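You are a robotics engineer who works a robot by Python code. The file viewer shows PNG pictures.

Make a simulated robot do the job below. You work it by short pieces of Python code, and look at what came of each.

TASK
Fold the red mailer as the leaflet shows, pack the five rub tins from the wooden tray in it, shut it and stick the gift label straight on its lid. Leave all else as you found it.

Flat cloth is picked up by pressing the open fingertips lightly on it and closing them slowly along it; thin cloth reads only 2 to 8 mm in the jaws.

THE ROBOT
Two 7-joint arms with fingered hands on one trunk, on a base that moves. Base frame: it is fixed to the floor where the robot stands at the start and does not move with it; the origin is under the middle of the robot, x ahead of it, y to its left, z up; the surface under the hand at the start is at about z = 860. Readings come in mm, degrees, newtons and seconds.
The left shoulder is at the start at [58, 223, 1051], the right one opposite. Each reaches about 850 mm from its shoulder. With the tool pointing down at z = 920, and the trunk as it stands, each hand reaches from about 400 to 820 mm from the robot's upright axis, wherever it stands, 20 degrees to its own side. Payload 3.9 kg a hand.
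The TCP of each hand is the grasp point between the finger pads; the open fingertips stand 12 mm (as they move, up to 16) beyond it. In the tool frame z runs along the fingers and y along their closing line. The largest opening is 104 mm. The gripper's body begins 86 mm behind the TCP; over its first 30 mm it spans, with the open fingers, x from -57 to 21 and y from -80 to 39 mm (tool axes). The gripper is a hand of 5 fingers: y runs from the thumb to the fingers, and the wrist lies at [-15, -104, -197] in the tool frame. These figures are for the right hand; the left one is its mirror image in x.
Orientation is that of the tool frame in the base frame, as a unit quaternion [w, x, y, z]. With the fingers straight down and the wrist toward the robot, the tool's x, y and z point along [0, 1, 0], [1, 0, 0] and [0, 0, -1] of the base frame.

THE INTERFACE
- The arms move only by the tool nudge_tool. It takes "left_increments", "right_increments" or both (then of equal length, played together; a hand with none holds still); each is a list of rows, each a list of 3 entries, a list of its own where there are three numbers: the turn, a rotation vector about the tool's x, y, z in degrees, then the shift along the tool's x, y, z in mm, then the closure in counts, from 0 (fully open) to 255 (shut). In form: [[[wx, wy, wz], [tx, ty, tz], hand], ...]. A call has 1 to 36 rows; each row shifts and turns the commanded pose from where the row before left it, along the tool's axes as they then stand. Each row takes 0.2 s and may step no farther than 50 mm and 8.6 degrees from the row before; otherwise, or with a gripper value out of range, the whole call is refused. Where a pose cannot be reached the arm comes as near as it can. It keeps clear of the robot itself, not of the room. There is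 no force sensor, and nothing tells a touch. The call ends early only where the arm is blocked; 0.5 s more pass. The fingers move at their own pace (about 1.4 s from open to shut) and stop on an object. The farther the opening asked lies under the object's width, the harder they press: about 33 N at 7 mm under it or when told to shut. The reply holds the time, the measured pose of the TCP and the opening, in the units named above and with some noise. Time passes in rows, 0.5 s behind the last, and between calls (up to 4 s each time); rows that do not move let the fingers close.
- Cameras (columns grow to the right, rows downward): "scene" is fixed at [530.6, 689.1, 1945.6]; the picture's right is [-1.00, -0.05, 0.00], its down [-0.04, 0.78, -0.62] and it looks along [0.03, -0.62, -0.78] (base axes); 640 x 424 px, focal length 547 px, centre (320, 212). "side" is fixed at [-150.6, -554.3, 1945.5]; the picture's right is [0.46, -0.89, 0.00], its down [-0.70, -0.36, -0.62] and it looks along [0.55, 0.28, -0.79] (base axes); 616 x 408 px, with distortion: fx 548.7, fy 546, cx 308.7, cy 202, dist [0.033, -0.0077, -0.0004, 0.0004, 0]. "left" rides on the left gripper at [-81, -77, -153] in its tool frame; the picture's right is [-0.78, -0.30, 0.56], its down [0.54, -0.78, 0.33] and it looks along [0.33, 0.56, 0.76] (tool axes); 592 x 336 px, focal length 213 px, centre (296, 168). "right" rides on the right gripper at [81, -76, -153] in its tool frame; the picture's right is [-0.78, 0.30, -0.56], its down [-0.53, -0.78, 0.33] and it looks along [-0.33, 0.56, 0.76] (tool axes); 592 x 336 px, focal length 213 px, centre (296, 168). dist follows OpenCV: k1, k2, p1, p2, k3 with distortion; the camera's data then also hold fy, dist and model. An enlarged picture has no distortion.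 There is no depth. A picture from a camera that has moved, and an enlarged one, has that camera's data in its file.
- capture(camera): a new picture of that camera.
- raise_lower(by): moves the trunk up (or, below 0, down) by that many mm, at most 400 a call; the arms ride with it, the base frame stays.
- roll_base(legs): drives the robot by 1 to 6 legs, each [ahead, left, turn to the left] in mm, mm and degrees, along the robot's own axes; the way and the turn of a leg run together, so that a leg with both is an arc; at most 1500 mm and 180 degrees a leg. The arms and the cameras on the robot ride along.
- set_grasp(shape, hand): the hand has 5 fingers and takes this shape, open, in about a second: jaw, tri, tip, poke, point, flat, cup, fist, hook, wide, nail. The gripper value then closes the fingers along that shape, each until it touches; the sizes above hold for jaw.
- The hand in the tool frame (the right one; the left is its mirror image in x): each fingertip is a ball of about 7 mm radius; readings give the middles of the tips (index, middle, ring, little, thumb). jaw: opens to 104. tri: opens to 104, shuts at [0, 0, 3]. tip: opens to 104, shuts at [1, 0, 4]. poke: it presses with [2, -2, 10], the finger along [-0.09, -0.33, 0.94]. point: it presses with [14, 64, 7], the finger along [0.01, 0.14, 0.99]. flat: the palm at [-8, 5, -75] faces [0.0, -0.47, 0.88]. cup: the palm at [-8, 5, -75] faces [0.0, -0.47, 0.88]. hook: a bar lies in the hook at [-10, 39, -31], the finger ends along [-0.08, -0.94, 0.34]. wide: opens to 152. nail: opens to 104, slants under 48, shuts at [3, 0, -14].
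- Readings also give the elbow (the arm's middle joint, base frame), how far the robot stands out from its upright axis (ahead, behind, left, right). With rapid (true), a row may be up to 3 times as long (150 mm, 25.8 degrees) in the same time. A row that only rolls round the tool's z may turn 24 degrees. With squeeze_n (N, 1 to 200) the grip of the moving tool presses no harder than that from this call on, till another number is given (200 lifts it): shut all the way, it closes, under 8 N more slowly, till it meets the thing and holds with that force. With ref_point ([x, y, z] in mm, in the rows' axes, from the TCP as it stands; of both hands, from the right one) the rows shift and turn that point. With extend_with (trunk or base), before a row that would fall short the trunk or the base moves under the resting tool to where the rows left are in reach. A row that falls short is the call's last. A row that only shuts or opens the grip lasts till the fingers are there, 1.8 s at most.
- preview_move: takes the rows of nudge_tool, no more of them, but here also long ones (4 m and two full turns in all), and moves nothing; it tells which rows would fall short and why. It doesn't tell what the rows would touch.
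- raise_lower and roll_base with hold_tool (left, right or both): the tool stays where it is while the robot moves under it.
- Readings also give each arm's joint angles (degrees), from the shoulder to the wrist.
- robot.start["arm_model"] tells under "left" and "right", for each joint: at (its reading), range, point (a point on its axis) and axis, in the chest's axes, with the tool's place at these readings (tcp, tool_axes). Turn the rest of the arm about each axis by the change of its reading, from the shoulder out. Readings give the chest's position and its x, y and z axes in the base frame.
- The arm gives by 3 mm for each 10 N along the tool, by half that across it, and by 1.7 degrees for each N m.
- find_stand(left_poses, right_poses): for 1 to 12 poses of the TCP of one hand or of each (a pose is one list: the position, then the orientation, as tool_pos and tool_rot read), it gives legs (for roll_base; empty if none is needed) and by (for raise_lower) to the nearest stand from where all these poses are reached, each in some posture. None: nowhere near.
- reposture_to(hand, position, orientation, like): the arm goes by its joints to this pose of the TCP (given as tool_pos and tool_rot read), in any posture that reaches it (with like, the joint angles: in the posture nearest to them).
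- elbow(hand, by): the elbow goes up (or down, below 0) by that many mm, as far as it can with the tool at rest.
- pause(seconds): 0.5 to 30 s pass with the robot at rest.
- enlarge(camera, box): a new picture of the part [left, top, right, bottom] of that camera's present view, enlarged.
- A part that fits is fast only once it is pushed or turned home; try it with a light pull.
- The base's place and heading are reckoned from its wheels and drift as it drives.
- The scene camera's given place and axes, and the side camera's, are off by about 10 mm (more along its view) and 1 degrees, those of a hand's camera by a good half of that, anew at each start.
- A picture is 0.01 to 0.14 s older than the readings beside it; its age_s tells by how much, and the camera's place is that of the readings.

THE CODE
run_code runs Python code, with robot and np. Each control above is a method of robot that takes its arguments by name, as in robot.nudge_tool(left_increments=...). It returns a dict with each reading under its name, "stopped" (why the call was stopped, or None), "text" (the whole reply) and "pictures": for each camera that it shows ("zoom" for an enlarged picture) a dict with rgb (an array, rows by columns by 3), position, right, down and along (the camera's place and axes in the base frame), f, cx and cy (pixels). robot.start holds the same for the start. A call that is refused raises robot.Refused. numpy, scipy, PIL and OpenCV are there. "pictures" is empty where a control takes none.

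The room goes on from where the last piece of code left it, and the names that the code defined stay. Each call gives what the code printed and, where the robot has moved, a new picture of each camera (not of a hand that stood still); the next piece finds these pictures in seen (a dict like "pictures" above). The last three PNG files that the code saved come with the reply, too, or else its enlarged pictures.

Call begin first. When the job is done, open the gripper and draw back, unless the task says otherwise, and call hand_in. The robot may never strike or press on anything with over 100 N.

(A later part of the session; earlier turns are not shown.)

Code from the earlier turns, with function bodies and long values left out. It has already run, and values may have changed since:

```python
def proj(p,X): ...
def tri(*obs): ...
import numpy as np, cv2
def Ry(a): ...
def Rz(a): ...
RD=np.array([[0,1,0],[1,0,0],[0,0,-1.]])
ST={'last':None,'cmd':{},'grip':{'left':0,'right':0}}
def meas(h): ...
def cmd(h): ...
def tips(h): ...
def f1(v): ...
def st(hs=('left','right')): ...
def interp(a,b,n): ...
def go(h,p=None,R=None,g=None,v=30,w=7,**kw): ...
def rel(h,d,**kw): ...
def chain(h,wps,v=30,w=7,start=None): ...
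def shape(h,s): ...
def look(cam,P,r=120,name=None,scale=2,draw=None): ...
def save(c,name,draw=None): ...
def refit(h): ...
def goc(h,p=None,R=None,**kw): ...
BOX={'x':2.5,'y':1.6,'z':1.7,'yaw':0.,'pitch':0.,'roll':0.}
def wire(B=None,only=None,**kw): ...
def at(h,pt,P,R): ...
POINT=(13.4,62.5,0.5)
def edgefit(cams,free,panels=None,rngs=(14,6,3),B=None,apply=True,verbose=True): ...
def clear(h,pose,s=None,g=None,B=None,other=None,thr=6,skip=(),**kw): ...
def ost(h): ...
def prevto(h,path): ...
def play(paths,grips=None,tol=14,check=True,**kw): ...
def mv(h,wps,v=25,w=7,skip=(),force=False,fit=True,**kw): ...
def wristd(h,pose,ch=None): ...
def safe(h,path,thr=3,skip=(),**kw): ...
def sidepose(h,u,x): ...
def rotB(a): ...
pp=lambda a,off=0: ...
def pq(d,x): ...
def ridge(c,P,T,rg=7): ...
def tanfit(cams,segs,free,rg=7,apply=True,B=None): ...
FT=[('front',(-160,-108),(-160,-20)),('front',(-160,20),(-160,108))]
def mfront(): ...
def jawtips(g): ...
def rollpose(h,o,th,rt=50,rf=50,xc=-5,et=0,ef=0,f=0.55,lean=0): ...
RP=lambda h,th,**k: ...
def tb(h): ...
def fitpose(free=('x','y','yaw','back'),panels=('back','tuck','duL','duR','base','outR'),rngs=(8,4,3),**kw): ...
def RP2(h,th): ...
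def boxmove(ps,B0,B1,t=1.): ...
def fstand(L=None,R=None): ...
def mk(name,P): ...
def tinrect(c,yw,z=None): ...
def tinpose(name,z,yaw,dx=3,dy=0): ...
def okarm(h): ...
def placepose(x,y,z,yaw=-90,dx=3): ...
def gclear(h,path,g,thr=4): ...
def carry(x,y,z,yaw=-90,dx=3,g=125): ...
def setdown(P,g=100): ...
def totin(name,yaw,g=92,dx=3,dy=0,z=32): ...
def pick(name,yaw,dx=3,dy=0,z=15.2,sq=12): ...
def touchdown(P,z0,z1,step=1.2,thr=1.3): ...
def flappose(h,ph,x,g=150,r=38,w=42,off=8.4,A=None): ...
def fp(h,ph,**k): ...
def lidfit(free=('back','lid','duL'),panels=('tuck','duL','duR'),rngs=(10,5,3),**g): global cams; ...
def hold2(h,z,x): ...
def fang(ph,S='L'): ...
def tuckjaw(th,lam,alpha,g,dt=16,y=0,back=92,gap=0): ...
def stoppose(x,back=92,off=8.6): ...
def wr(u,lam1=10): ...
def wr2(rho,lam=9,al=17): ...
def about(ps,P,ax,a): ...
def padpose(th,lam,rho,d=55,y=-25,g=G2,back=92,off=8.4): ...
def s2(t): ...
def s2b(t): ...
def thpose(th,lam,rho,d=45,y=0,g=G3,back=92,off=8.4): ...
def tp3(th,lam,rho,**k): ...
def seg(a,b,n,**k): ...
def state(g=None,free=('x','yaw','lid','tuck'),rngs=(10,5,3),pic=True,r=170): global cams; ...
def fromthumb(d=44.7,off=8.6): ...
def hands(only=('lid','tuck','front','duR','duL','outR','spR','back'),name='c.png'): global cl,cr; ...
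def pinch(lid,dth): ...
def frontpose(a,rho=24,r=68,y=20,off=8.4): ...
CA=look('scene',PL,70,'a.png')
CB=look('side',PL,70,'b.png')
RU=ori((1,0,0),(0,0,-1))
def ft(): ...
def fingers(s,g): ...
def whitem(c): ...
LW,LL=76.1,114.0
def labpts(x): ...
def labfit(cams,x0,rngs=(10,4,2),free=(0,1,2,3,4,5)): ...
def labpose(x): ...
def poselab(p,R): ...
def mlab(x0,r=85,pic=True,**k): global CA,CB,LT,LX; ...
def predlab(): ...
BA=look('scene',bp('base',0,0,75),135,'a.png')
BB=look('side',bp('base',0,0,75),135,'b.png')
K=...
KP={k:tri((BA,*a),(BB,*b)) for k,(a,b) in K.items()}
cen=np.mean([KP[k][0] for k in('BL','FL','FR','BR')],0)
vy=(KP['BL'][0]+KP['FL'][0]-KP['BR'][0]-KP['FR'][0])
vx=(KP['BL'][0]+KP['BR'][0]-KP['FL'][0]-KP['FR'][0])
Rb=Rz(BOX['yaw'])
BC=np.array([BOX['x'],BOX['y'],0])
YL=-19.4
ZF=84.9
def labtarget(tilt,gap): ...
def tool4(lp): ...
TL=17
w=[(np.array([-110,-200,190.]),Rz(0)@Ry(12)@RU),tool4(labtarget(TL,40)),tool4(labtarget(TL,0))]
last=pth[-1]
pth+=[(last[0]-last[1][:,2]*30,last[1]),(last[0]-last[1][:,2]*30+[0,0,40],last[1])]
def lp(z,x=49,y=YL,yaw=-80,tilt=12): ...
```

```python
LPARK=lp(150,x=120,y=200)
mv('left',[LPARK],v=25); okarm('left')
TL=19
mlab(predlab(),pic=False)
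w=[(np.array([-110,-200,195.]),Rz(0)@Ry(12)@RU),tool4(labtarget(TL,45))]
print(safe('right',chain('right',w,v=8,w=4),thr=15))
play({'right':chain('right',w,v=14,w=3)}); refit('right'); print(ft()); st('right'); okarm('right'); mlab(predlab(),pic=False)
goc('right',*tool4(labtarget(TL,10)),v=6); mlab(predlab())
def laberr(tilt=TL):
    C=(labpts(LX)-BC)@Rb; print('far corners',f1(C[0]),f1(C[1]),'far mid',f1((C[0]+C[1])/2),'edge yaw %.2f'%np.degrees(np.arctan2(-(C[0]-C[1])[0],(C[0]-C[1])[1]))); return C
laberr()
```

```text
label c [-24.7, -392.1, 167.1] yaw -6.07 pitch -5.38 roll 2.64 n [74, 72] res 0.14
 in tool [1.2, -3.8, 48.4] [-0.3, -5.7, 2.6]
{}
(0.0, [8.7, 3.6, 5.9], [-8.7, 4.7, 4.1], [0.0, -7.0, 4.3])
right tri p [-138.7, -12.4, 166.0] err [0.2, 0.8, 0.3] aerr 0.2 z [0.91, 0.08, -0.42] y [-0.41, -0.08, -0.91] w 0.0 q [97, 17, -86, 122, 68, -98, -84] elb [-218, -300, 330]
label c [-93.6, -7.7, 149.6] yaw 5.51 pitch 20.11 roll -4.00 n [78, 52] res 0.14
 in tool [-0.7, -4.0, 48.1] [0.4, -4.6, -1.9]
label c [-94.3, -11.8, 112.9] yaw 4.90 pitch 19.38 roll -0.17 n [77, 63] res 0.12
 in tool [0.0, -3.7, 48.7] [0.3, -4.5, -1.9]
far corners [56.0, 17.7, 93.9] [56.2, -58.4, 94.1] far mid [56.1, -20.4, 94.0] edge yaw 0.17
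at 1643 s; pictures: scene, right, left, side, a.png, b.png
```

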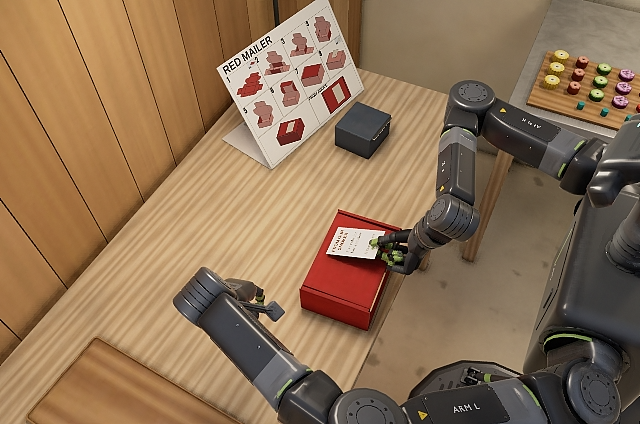

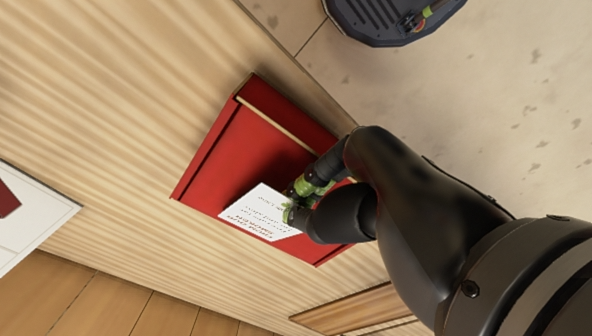

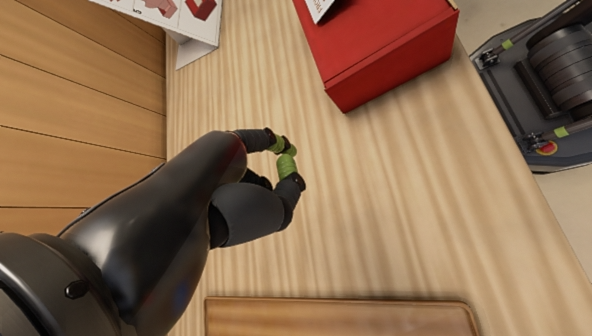

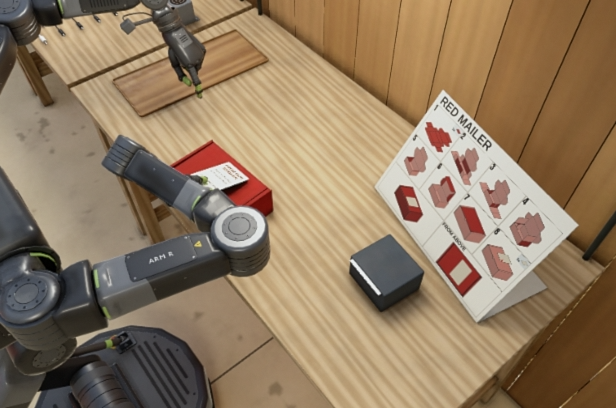

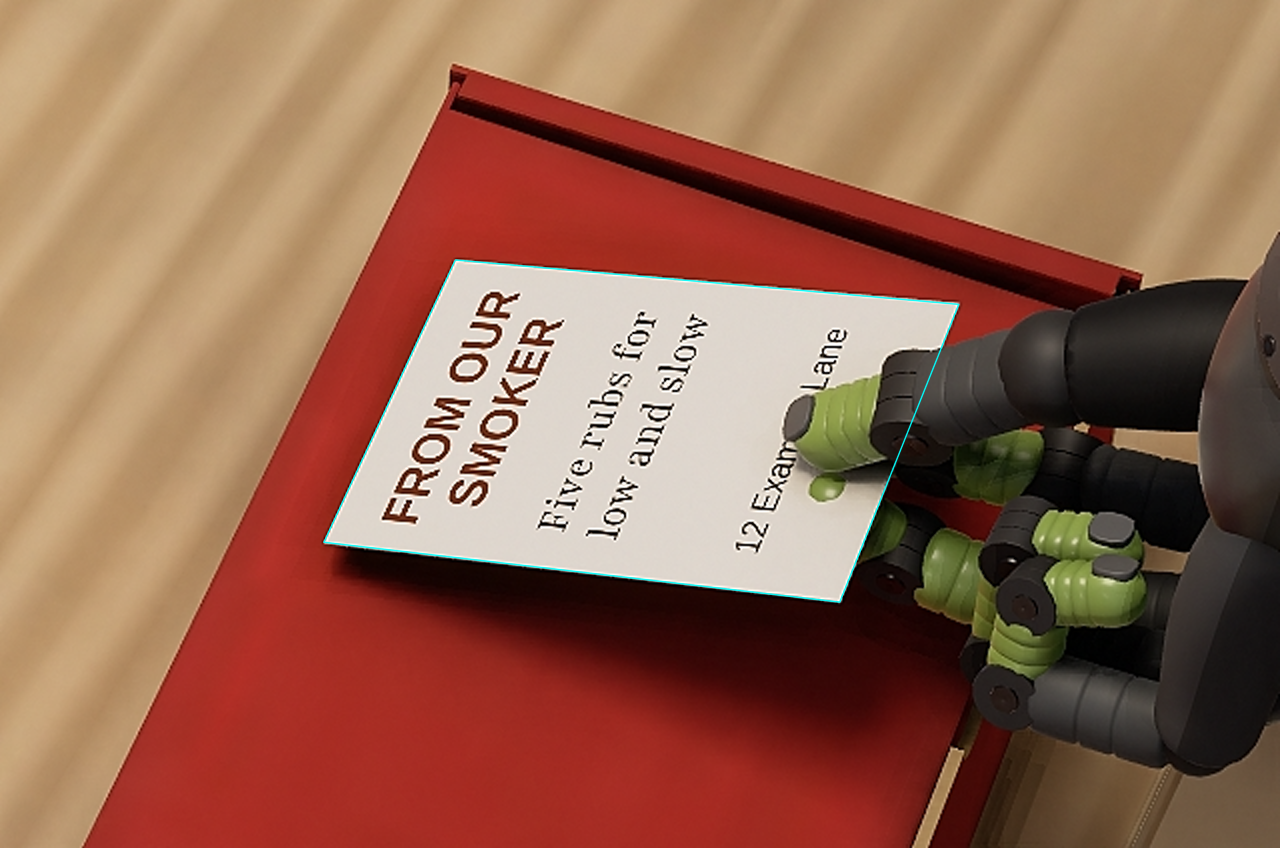

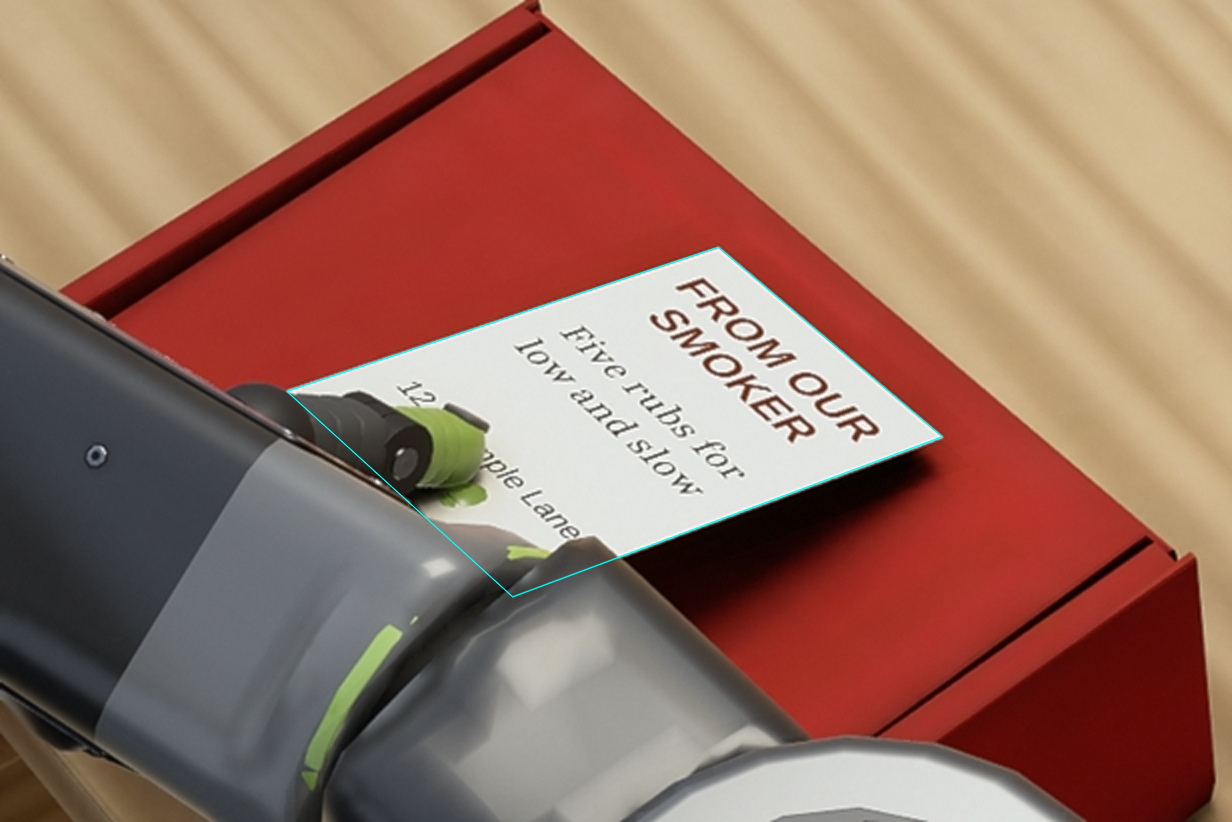

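```python
print('BR proj',f1(proj(CB,KP['BR'][0])),'seen (1196,556);  scene BR',f1(proj(CA,KP['BR'][0])),'seen (452,65)')
rel('right',Rb@np.array([0.9,1.0,-6]),v=2); mlab(predlab(),pic=False); C=laberr()
m=(C[0]+C[1])/2; d=np.array([57,YL,ZF+0.3])-m; print(f1(d))
rel('right',Rb@d,v=1); mlab(predlab()); C=laberr(); print(ft()); print(clear('right',meas('right'),thr=10))
```

```text
BR proj [1194.3, 555.3] seen (1196,556);  scene BR [451.7, 64.2] seen (452,65)
label c [-92.9, -10.5, 107.2] yaw 4.92 pitch 19.33 roll -0.19 n [77, 63] res 0.17
 in tool [-0.4, -4.4, 48.9] [0.3, -4.6, -2.0]
far corners [57.5, 18.9, 88.2] [57.7, -57.2, 88.4] far mid [57.6, -19.2, 88.3] edge yaw 0.20
[-0.6, -0.2, -3.1]
label c [-92.3, -10.2, 104.3] yaw 5.04 pitch 18.81 roll -0.10 n [77, 63] res 0.16
 in tool [0.9, -4.6, 49.0] [0.4, -5.0, -1.9]
far corners [58.3, 19.3, 85.8] [58.6, -56.8, 86.0] far mid [58.5, -18.8, 85.9] edge yaw 0.29
(0.0, [8.7, 3.6, 5.9], [-8.7, 4.7, 4.1], [0.0, -7.0, 4.3])
{'front:m1': 7.8, 'front:m2': 8.3, 'lid:m2': 10.0}
at 1645 s; pictures: scene, right, side, a.png, b.png
```

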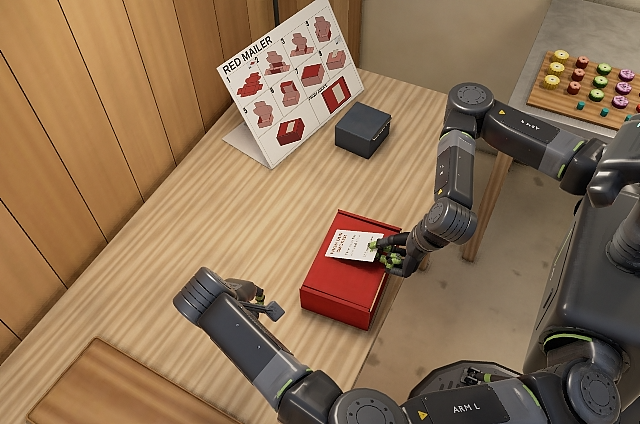

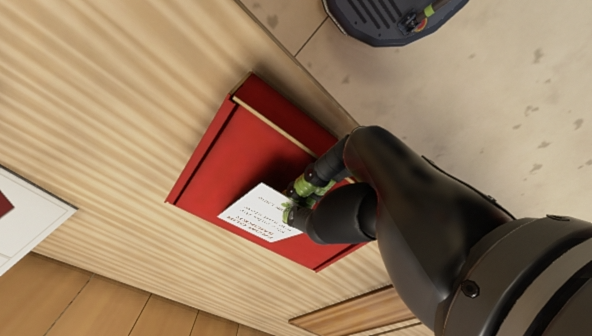

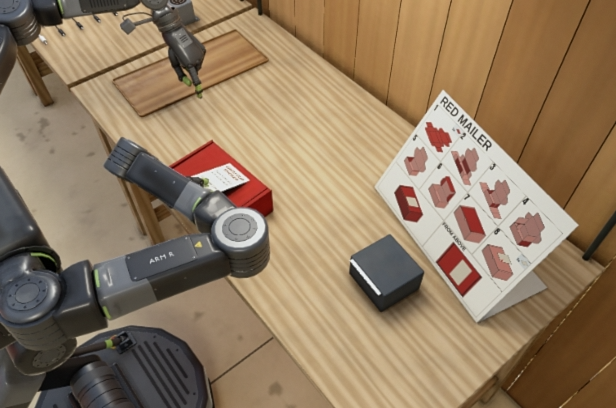

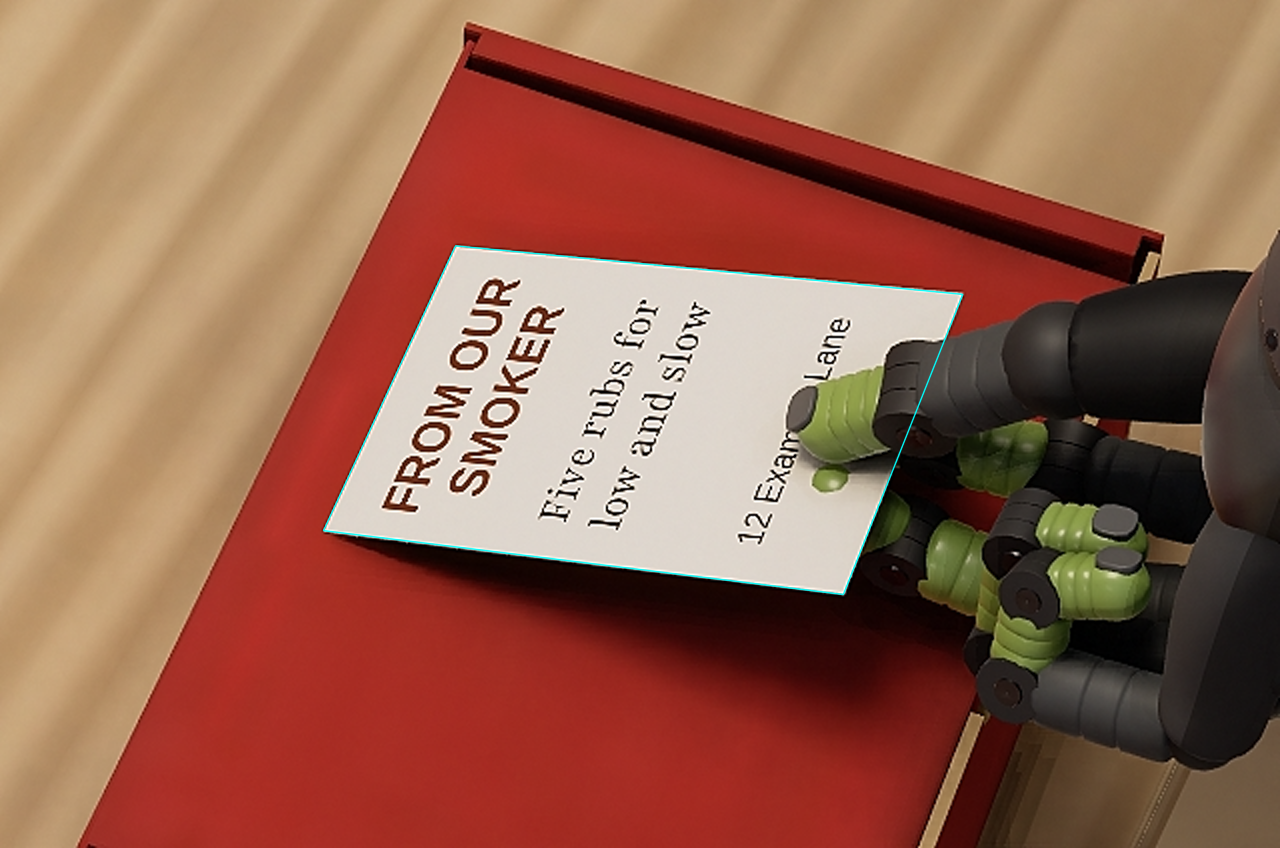

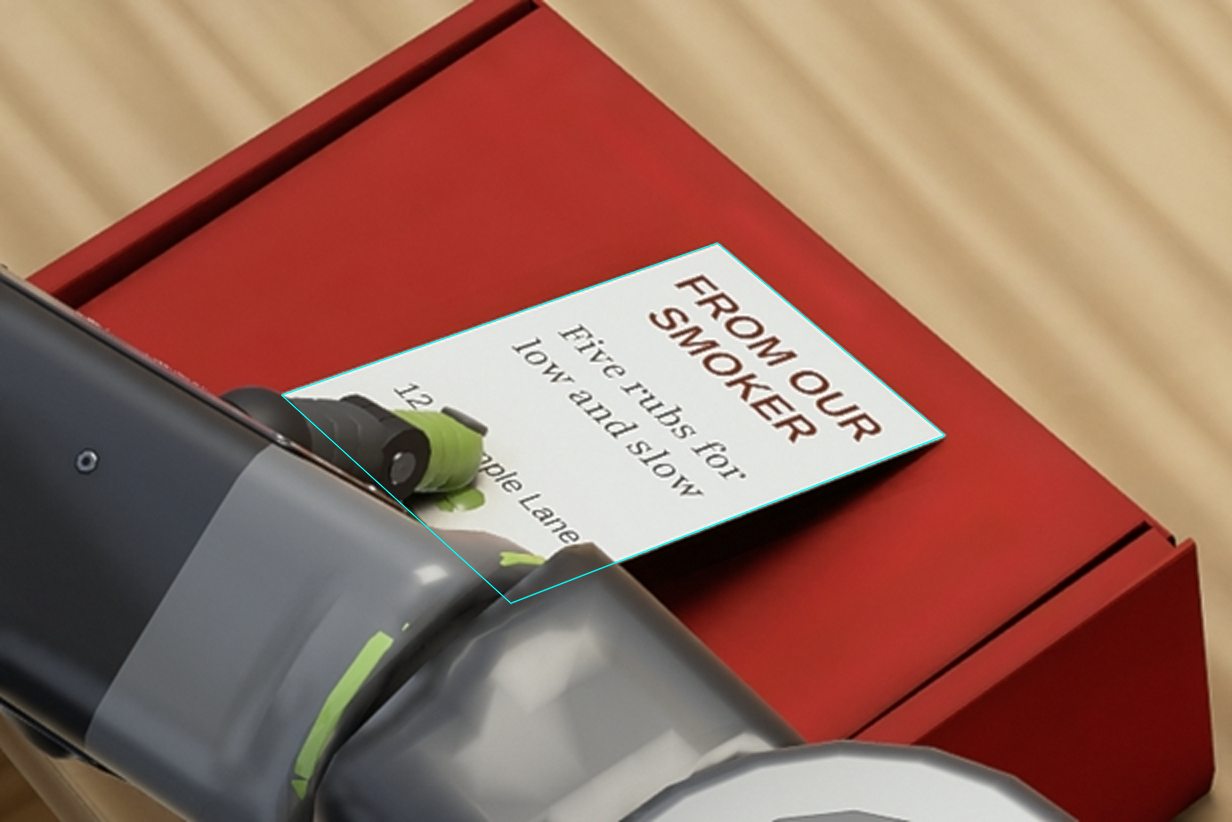

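```python
rel('right',Rb@np.array([-1.3,-0.3,-0.3]),v=1); mlab(predlab(),pic=False); C=laberr()
mv('left',[lp(150,x=70,y=60),lp(110,x=50.5)],v=25); okarm('left'); print(clear('left',cmd('left'),other=ost('right'),thr=0))
go('left',*lp(99,x=50.5),v=3); print(f1((tips('left')[0]-BC)@Rb))
for z in (96,94,92.5,91.3):
    go('left',*lp(z,x=50.5),v=1.2); print(z,f1(meas('left')[0]-cmd('left')[0]),f1((tips('left')[0]-BC)@Rb))
mlab(LX.copy()); C=laberr(); z=look('left',tips('left')[0]-Rb[:,0]*30,80,'c.png')
```

```text
label c [-94.0, -10.5, 104.7] yaw 4.94 pitch 19.31 roll -0.14 n [77, 62] res 0.16
 in tool [-0.4, -4.5, 48.9] [0.3, -4.6, -2.0]
far corners [56.4, 19.0, 85.8] [56.7, -57.1, 85.9] far mid [56.5, -19.1, 85.8] edge yaw 0.20
{}
[51.2, -18.4, 100.5]
96 [1.8, 2.8, 0.5] [52.2, -16.4, 98.3]
94 [1.3, 0.9, 0.3] [52.5, -17.3, 95.6]
92.5 [1.0, 0.5, 1.4] [53.1, -19.6, 94.6]
91.3 [0.7, -0.3, 2.3] [50.7, -19.4, 94.4]
label c [-94.4, -13.1, 104.7] yaw 3.78 pitch 19.88 roll 0.44 n [34, 50] res 0.17
 in tool [1.1, -4.2, 49.0] [-0.8, -4.0, -1.0]
far corners [56.5, 15.4, 85.6] [55.0, -60.7, 85.1] far mid [55.8, -22.7, 85.3] edge yaw -1.15
at 1653 s; pictures: scene, left, side, a.png, b.png, c.png
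```

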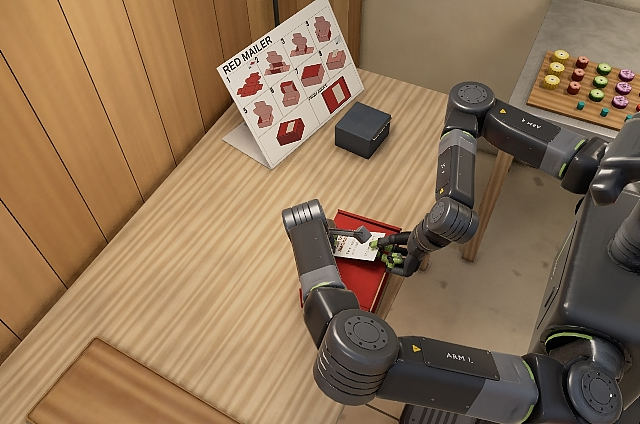

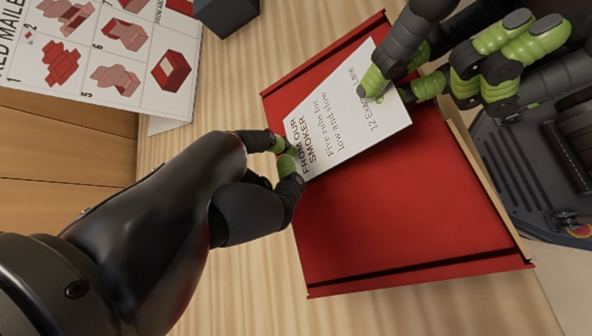

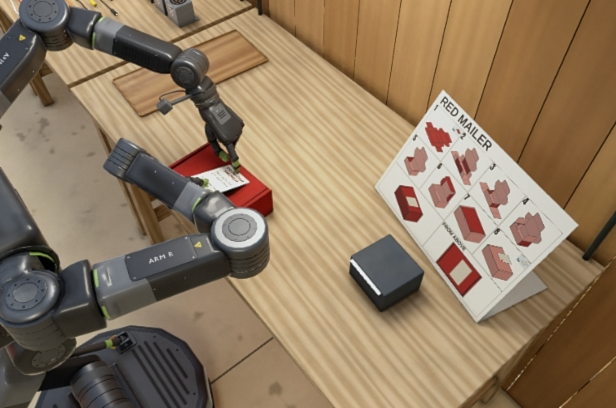

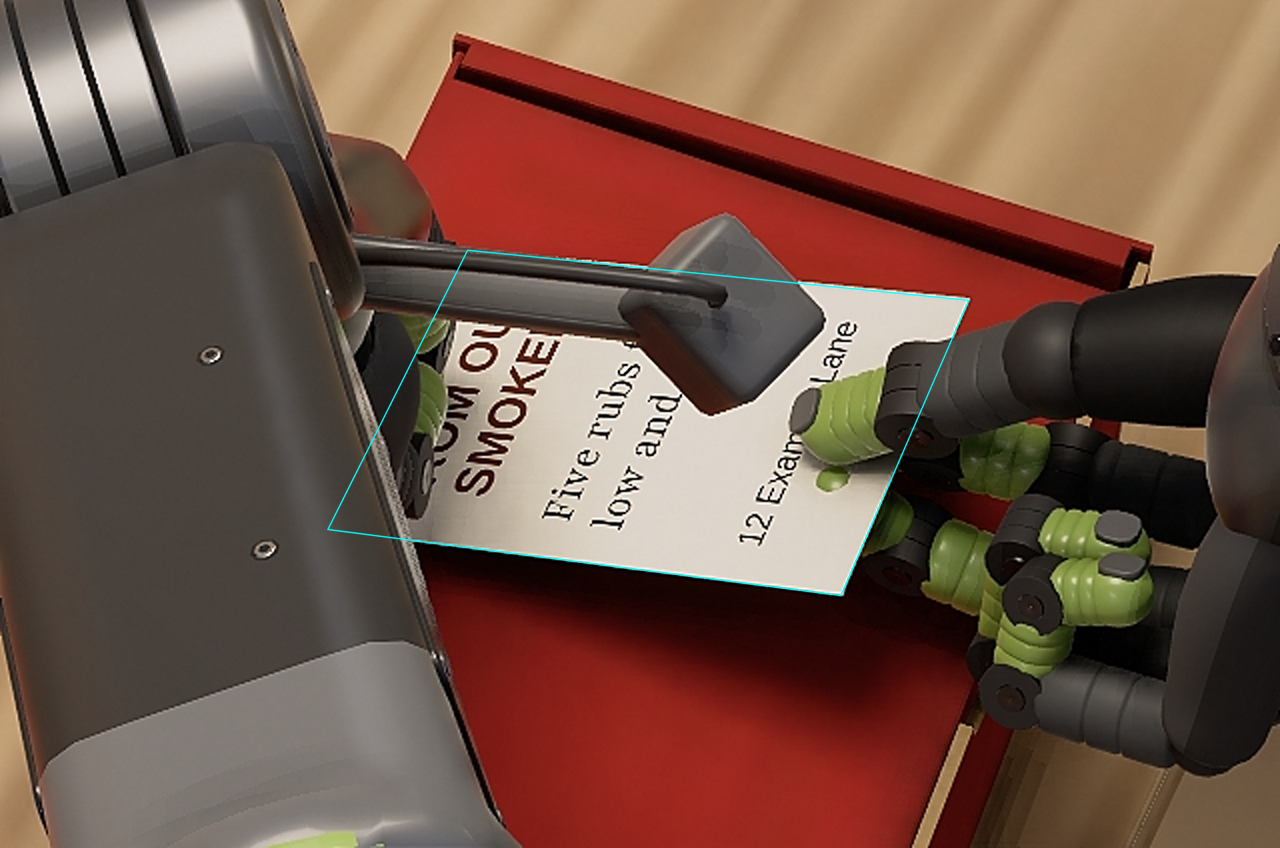

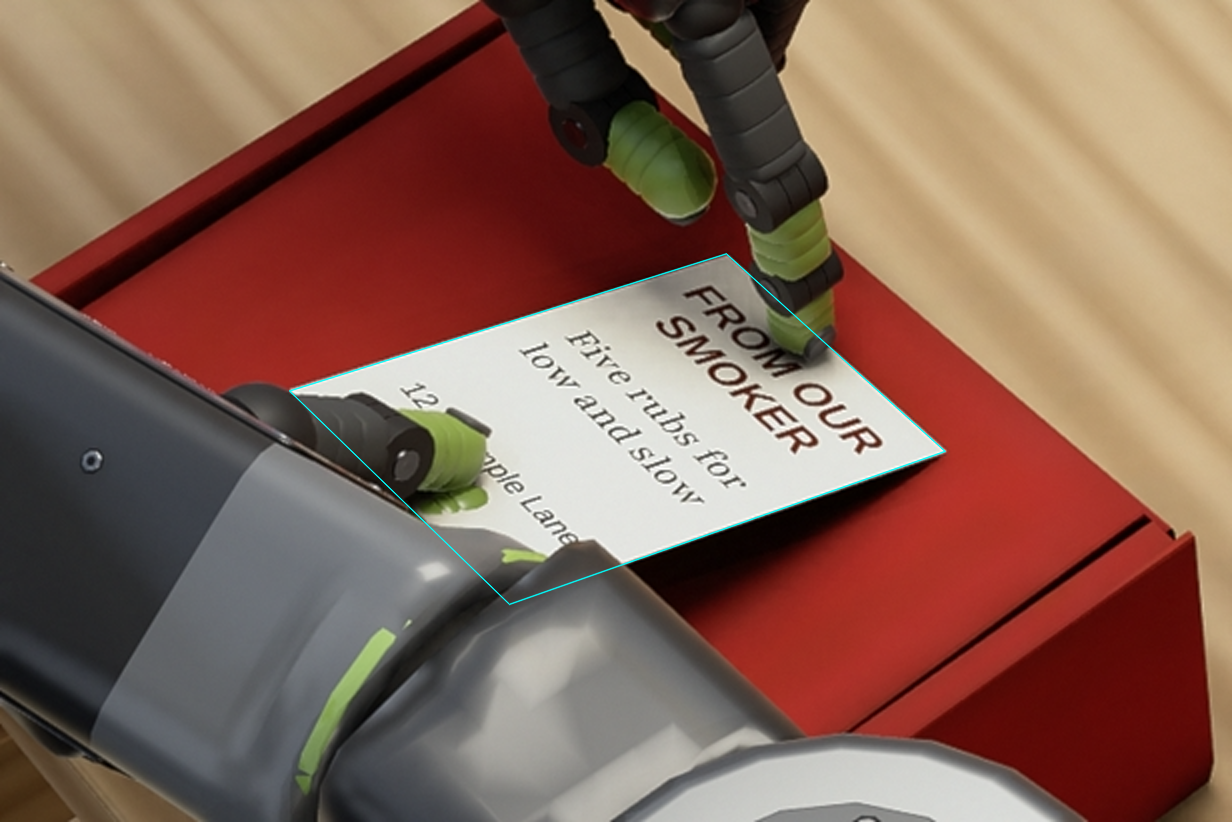

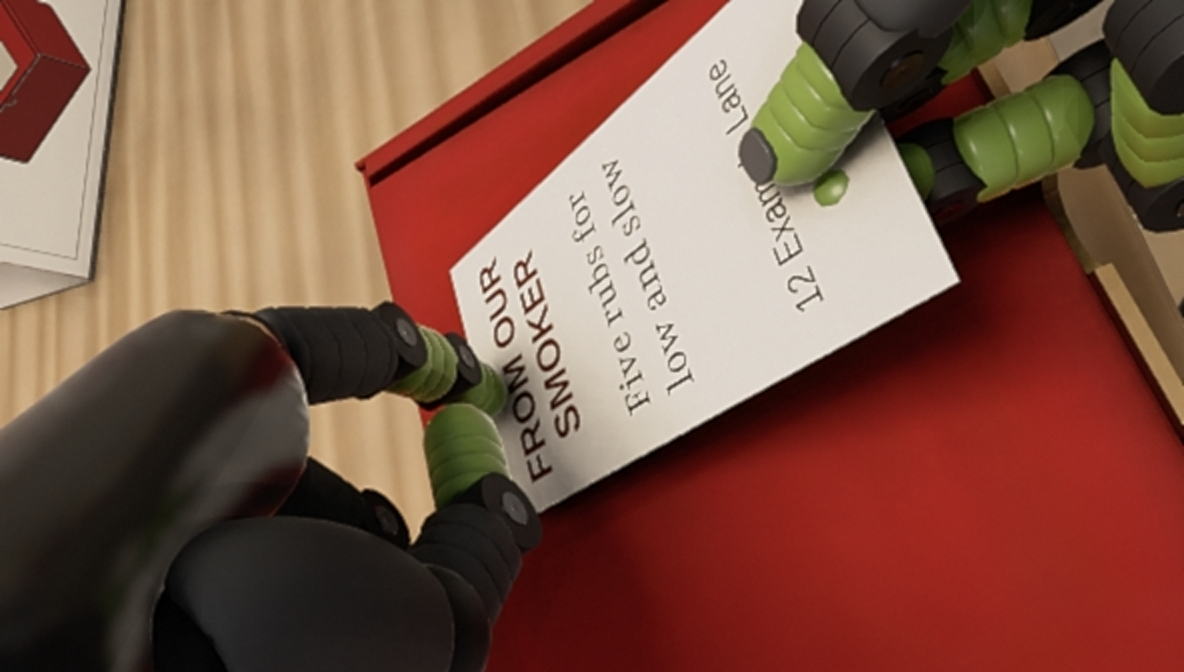

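```python
for i in range(4):
    C=(labpts(LX)-BC)@Rb; fy=(C[0,1]+C[1,1])/2; ny=(C[2,1]+C[3,1])/2; print('far y %.1f near y %.1f'%(fy,ny))
    if abs(fy-ny)<0.7 and abs(fy-YL)<1.5: break
    d=np.clip((ny+YL)/2-fy,-2,2)
    rel('left',Rb@np.array([0,d,0]),v=0.7); print(f1(meas('left')[0]-cmd('left')[0]),f1((tips('left')[0]-BC)@Rb))
    mlab(LX.copy(),rngs=(5,3,2),pic=(i>=0)); laberr()
```

```text
far y -22.7 near y -20.8
[0.4, -2.1, 1.3] [50.4, -21.7, 93.1]
label c [-94.6, -13.3, 105.0] yaw 3.51 pitch 19.92 roll 0.29 n [43, 50] res 0.16
 in tool [1.3, -4.3, 48.8] [-1.0, -3.9, -1.1]
far corners [56.3, 14.9, 85.7] [54.5, -61.2, 85.4] far mid [55.4, -23.1, 85.6] edge yaw -1.37
far y -23.1 near y -20.8
[0.3, -1.2, 1.1] [51.2, -19.5, 94.4]
label c [-94.7, -13.3, 105.0] yaw 3.77 pitch 19.94 roll 0.22 n [44, 51] res 0.19
 in tool [1.0, -4.2, 48.8] [-0.7, -3.8, -1.3]
far corners [56.1, 15.2, 85.7] [54.7, -60.9, 85.5] far mid [55.4, -22.8, 85.6] edge yaw -1.08
far y -22.8 near y -21.0
[1.4, -0.8, 2.6] [51.6, -15.6, 95.1]
label c [-94.8, -13.1, 105.0] yaw 3.95 pitch 19.92 roll 0.22 n [45, 49] res 0.18
 in tool [1.0, -4.3, 48.7] [-0.6, -3.9, -1.3]
far corners [55.9, 15.5, 85.7] [54.7, -60.6, 85.4] far mid [55.3, -22.5, 85.6] edge yaw -0.90
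far y -22.5 near y -21.0
[0.9, -2.8, 2.5] [51.8, -15.0, 95.6]
label c [-94.8, -13.1, 105.0] yaw 4.01 pitch 19.90 roll 0.23 n [46, 50] res 0.19
 in tool [1.0, -4.2, 48.6] [-0.6, -4.0, -1.3]
far corners [55.9, 15.6, 85.7] [54.7, -60.5, 85.4] far mid [55.3, -22.5, 85.5] edge yaw -0.85
at 1656 s; pictures: scene, left, side, a.png, b.png
```

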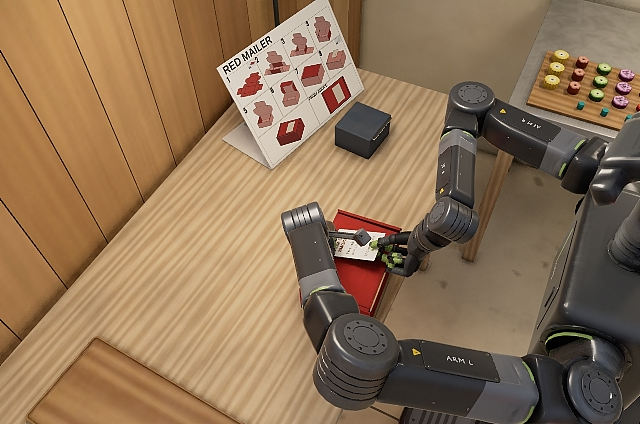

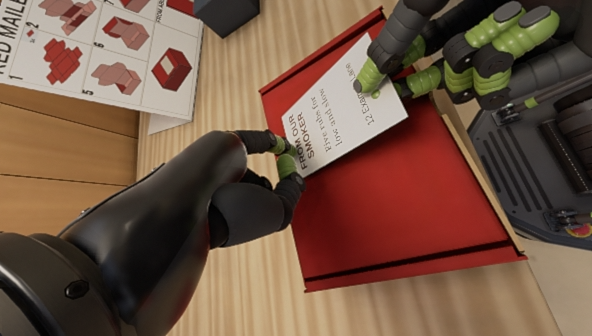

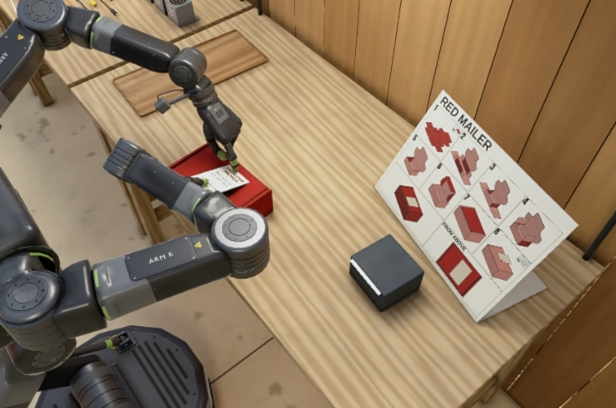

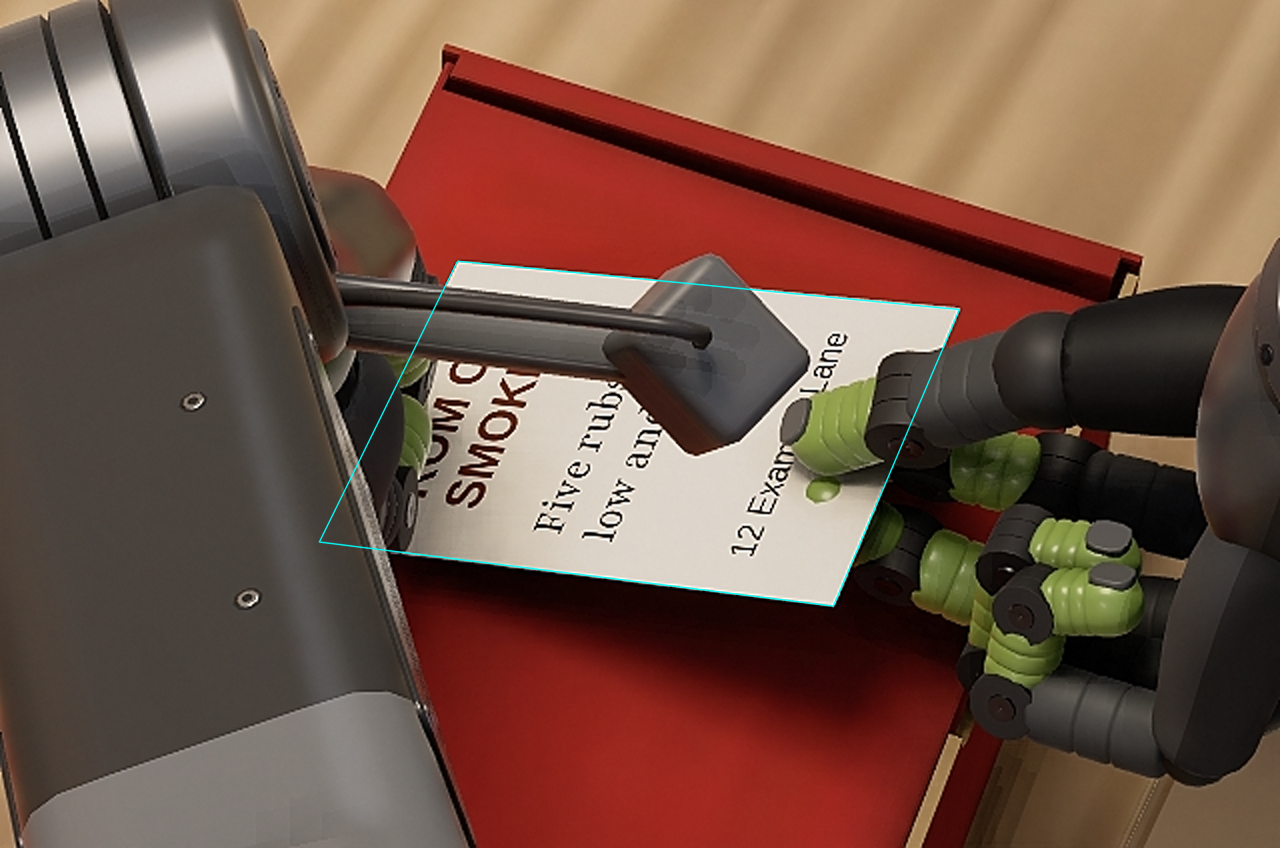

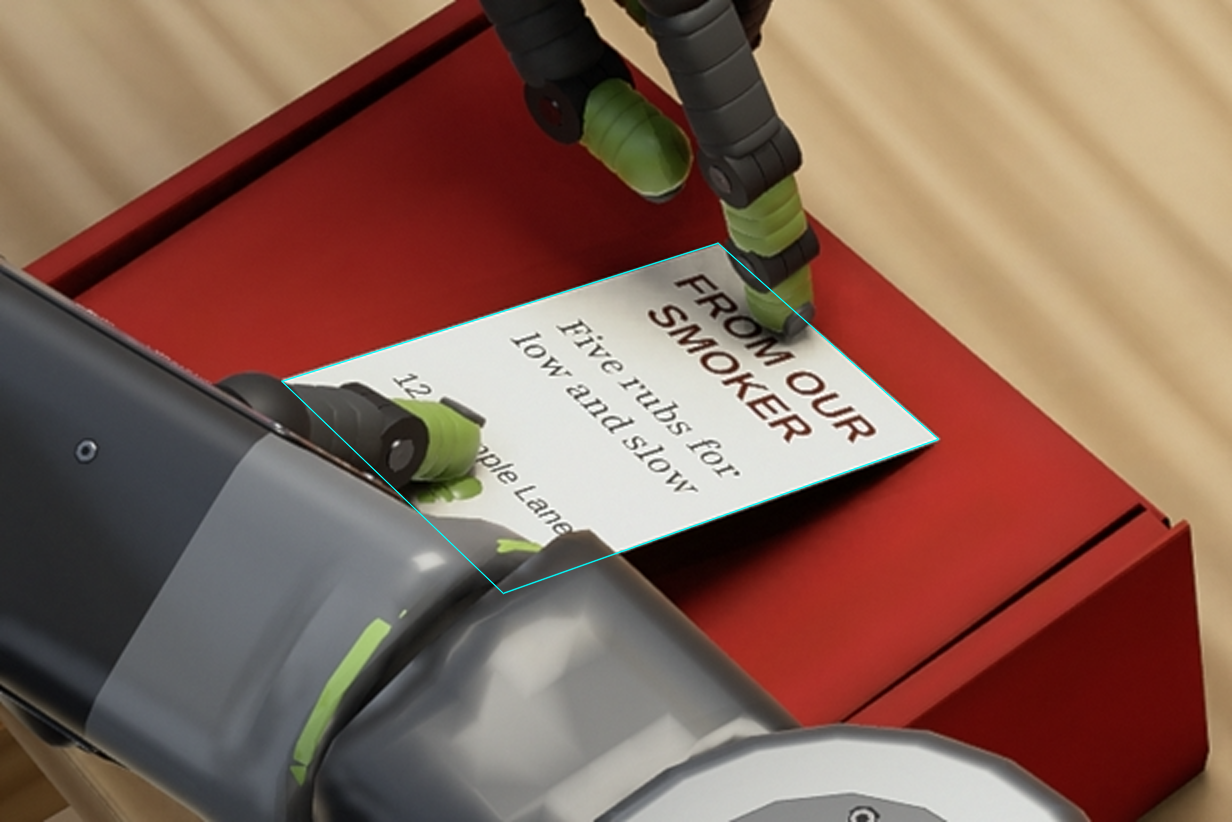

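```python
rel('left',[0,0,8],v=2); mlab(LX.copy(),rngs=(5,3,2),pic=False); C=laberr()
def fixlab():
    C=(labpts(LX)-BC)@Rb; m=(C[0]+C[1])/2; ey=np.degrees(np.arctan2(-(C[0]-C[1])[0],(C[0]-C[1])[1])); far=BC+Rb@m
    p,R=cmd('right'); Q=Rz(-ey); d=Rb@np.array([57-m[0],YL-m[1],0]); print('fix',f1(d),round(-ey,2))
    play({'right':interp((p,R),(far+Q@(p-far)+d,Q@R),3)})
for i in range(3):
    m=(C[0]+C[1])/2; ey=np.degrees(np.arctan2(-(C[0]-C[1])[0],(C[0]-C[1])[1]))
    if np.hypot(m[0]-57,m[1]-YL)<1.1 and abs(ey)<0.4: break
    fixlab(); mlab(LX.copy(),rngs=(6,3,2),pic=True); C=laberr()
print(ft())
```

```text
label c [-94.0, -12.7, 105.4] yaw 4.29 pitch 19.37 roll -1.16 n [44, 56] res 0.16
 in tool [0.6, -4.7, 48.8] [-0.2, -4.4, -2.8]
far corners [56.4, 16.2, 85.8] [56.2, -59.9, 87.2] far mid [56.3, -21.9, 86.5] edge yaw -0.11
fix [0.5, 2.5, 0.0] 0.11
label c [-93.4, -11.5, 105.4] yaw 4.21 pitch 19.28 roll -1.13 n [40, 53] res 0.17
 in tool [0.9, -5.2, 47.7] [-0.3, -4.6, -2.7]
far corners [57.2, 17.2, 85.9] [56.9, -58.8, 87.3] far mid [57.0, -20.8, 86.6] edge yaw -0.20
fix [-0.2, 1.4, 0.0] 0.2
label c [-93.2, -9.5, 105.2] yaw 4.25 pitch 19.34 roll -0.84 n [33, 52] res 0.16
 in tool [0.7, -4.6, 48.7] [-0.2, -4.6, -2.4]
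far corners [57.6, 19.3, 85.8] [57.2, -56.8, 86.9] far mid [57.4, -18.7, 86.4] edge yaw -0.25
(0.0, [9.0, 3.4, 3.7], [-7.5, 4.4, 4.0], [0.7, -8.3, 2.8])
at 1659 s; pictures: scene, left, side, a.png, b.png
```

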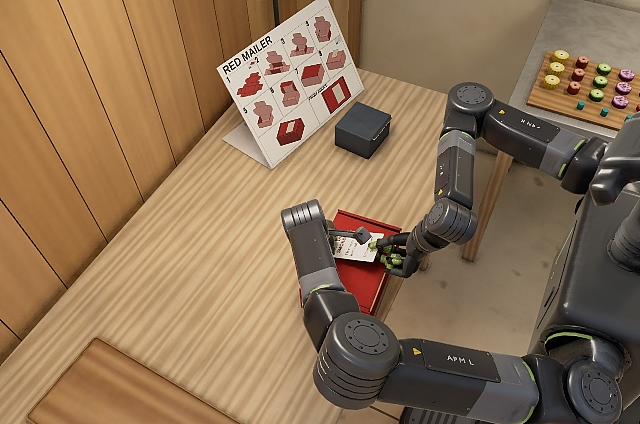

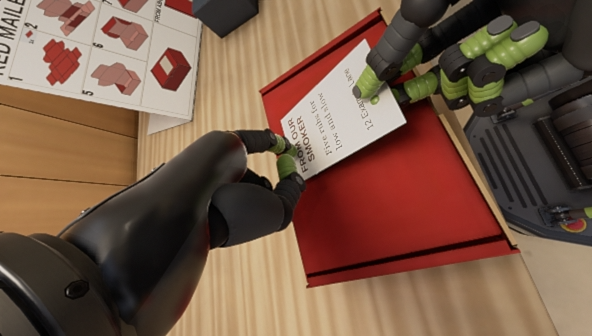

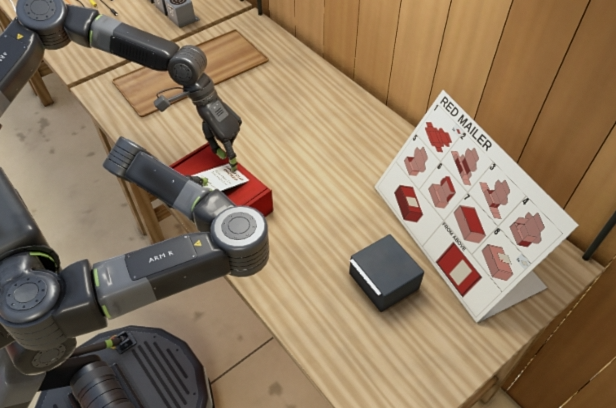

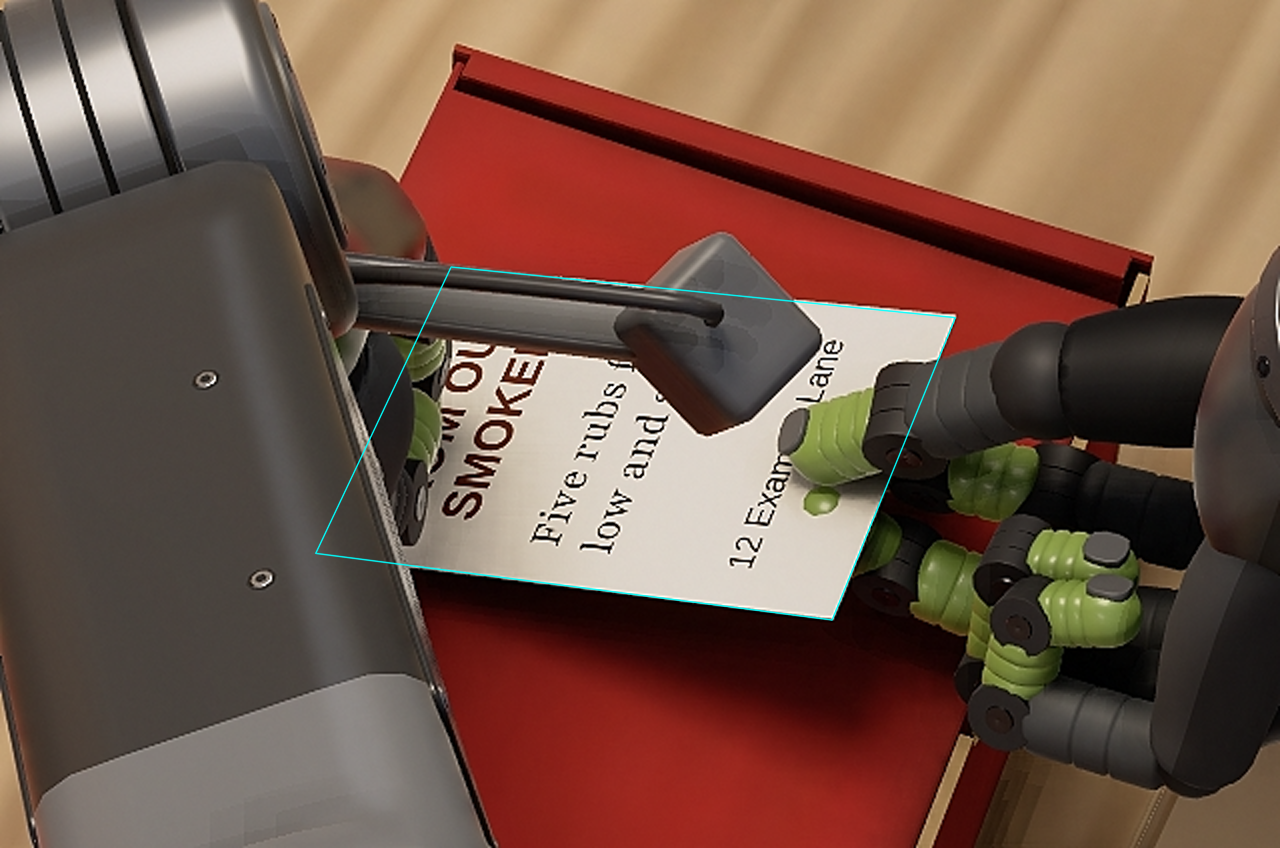

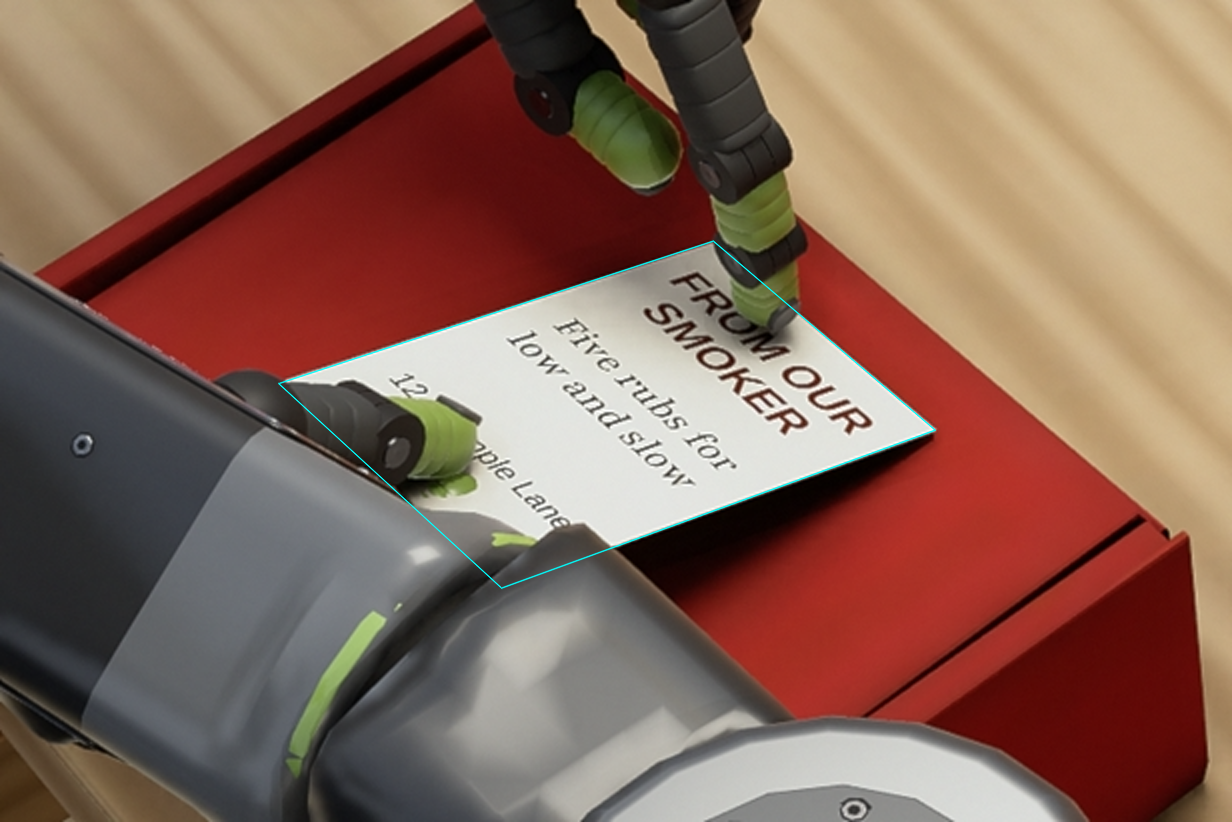

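```python
print('BR proj',f1(proj(CB,KP['BR'][0])),'seen (1187,535);  scene BR',f1(proj(CA,KP['BR'][0])),'seen (456,44); FR',f1(proj(CA,KP['FR'][0])),'seen (1152,257)')
rel('left',[0,0,-8.2],v=1.5); print(f1(meas('left')[0]-cmd('left')[0]),f1((tips('left')[0]-BC)@Rb))
mlab(LX.copy(),rngs=(5,3,2)); C=laberr(); print('near',f1((C[2]+C[3])/2))
```

```text
BR proj [1187.2, 534.0] seen (1187,535);  scene BR [455.1, 44.1] seen (456,44); FR [1151.5, 256.2] seen (1152,257)
[1.5, -1.7, 2.9] [52.3, -14.6, 96.1]
label c [-93.6, -9.5, 104.8] yaw 4.30 pitch 19.67 roll 0.22 n [47, 50] res 0.17
 in tool [0.7, -4.3, 48.6] [-0.1, -4.2, -1.5]
far corners [57.3, 19.4, 85.8] [56.5, -56.7, 85.5] far mid [56.9, -18.7, 85.7] edge yaw -0.55
near [-50.4, -17.8, 124.0]
at 1661 s; pictures: scene, left, side, a.png, b.png
```

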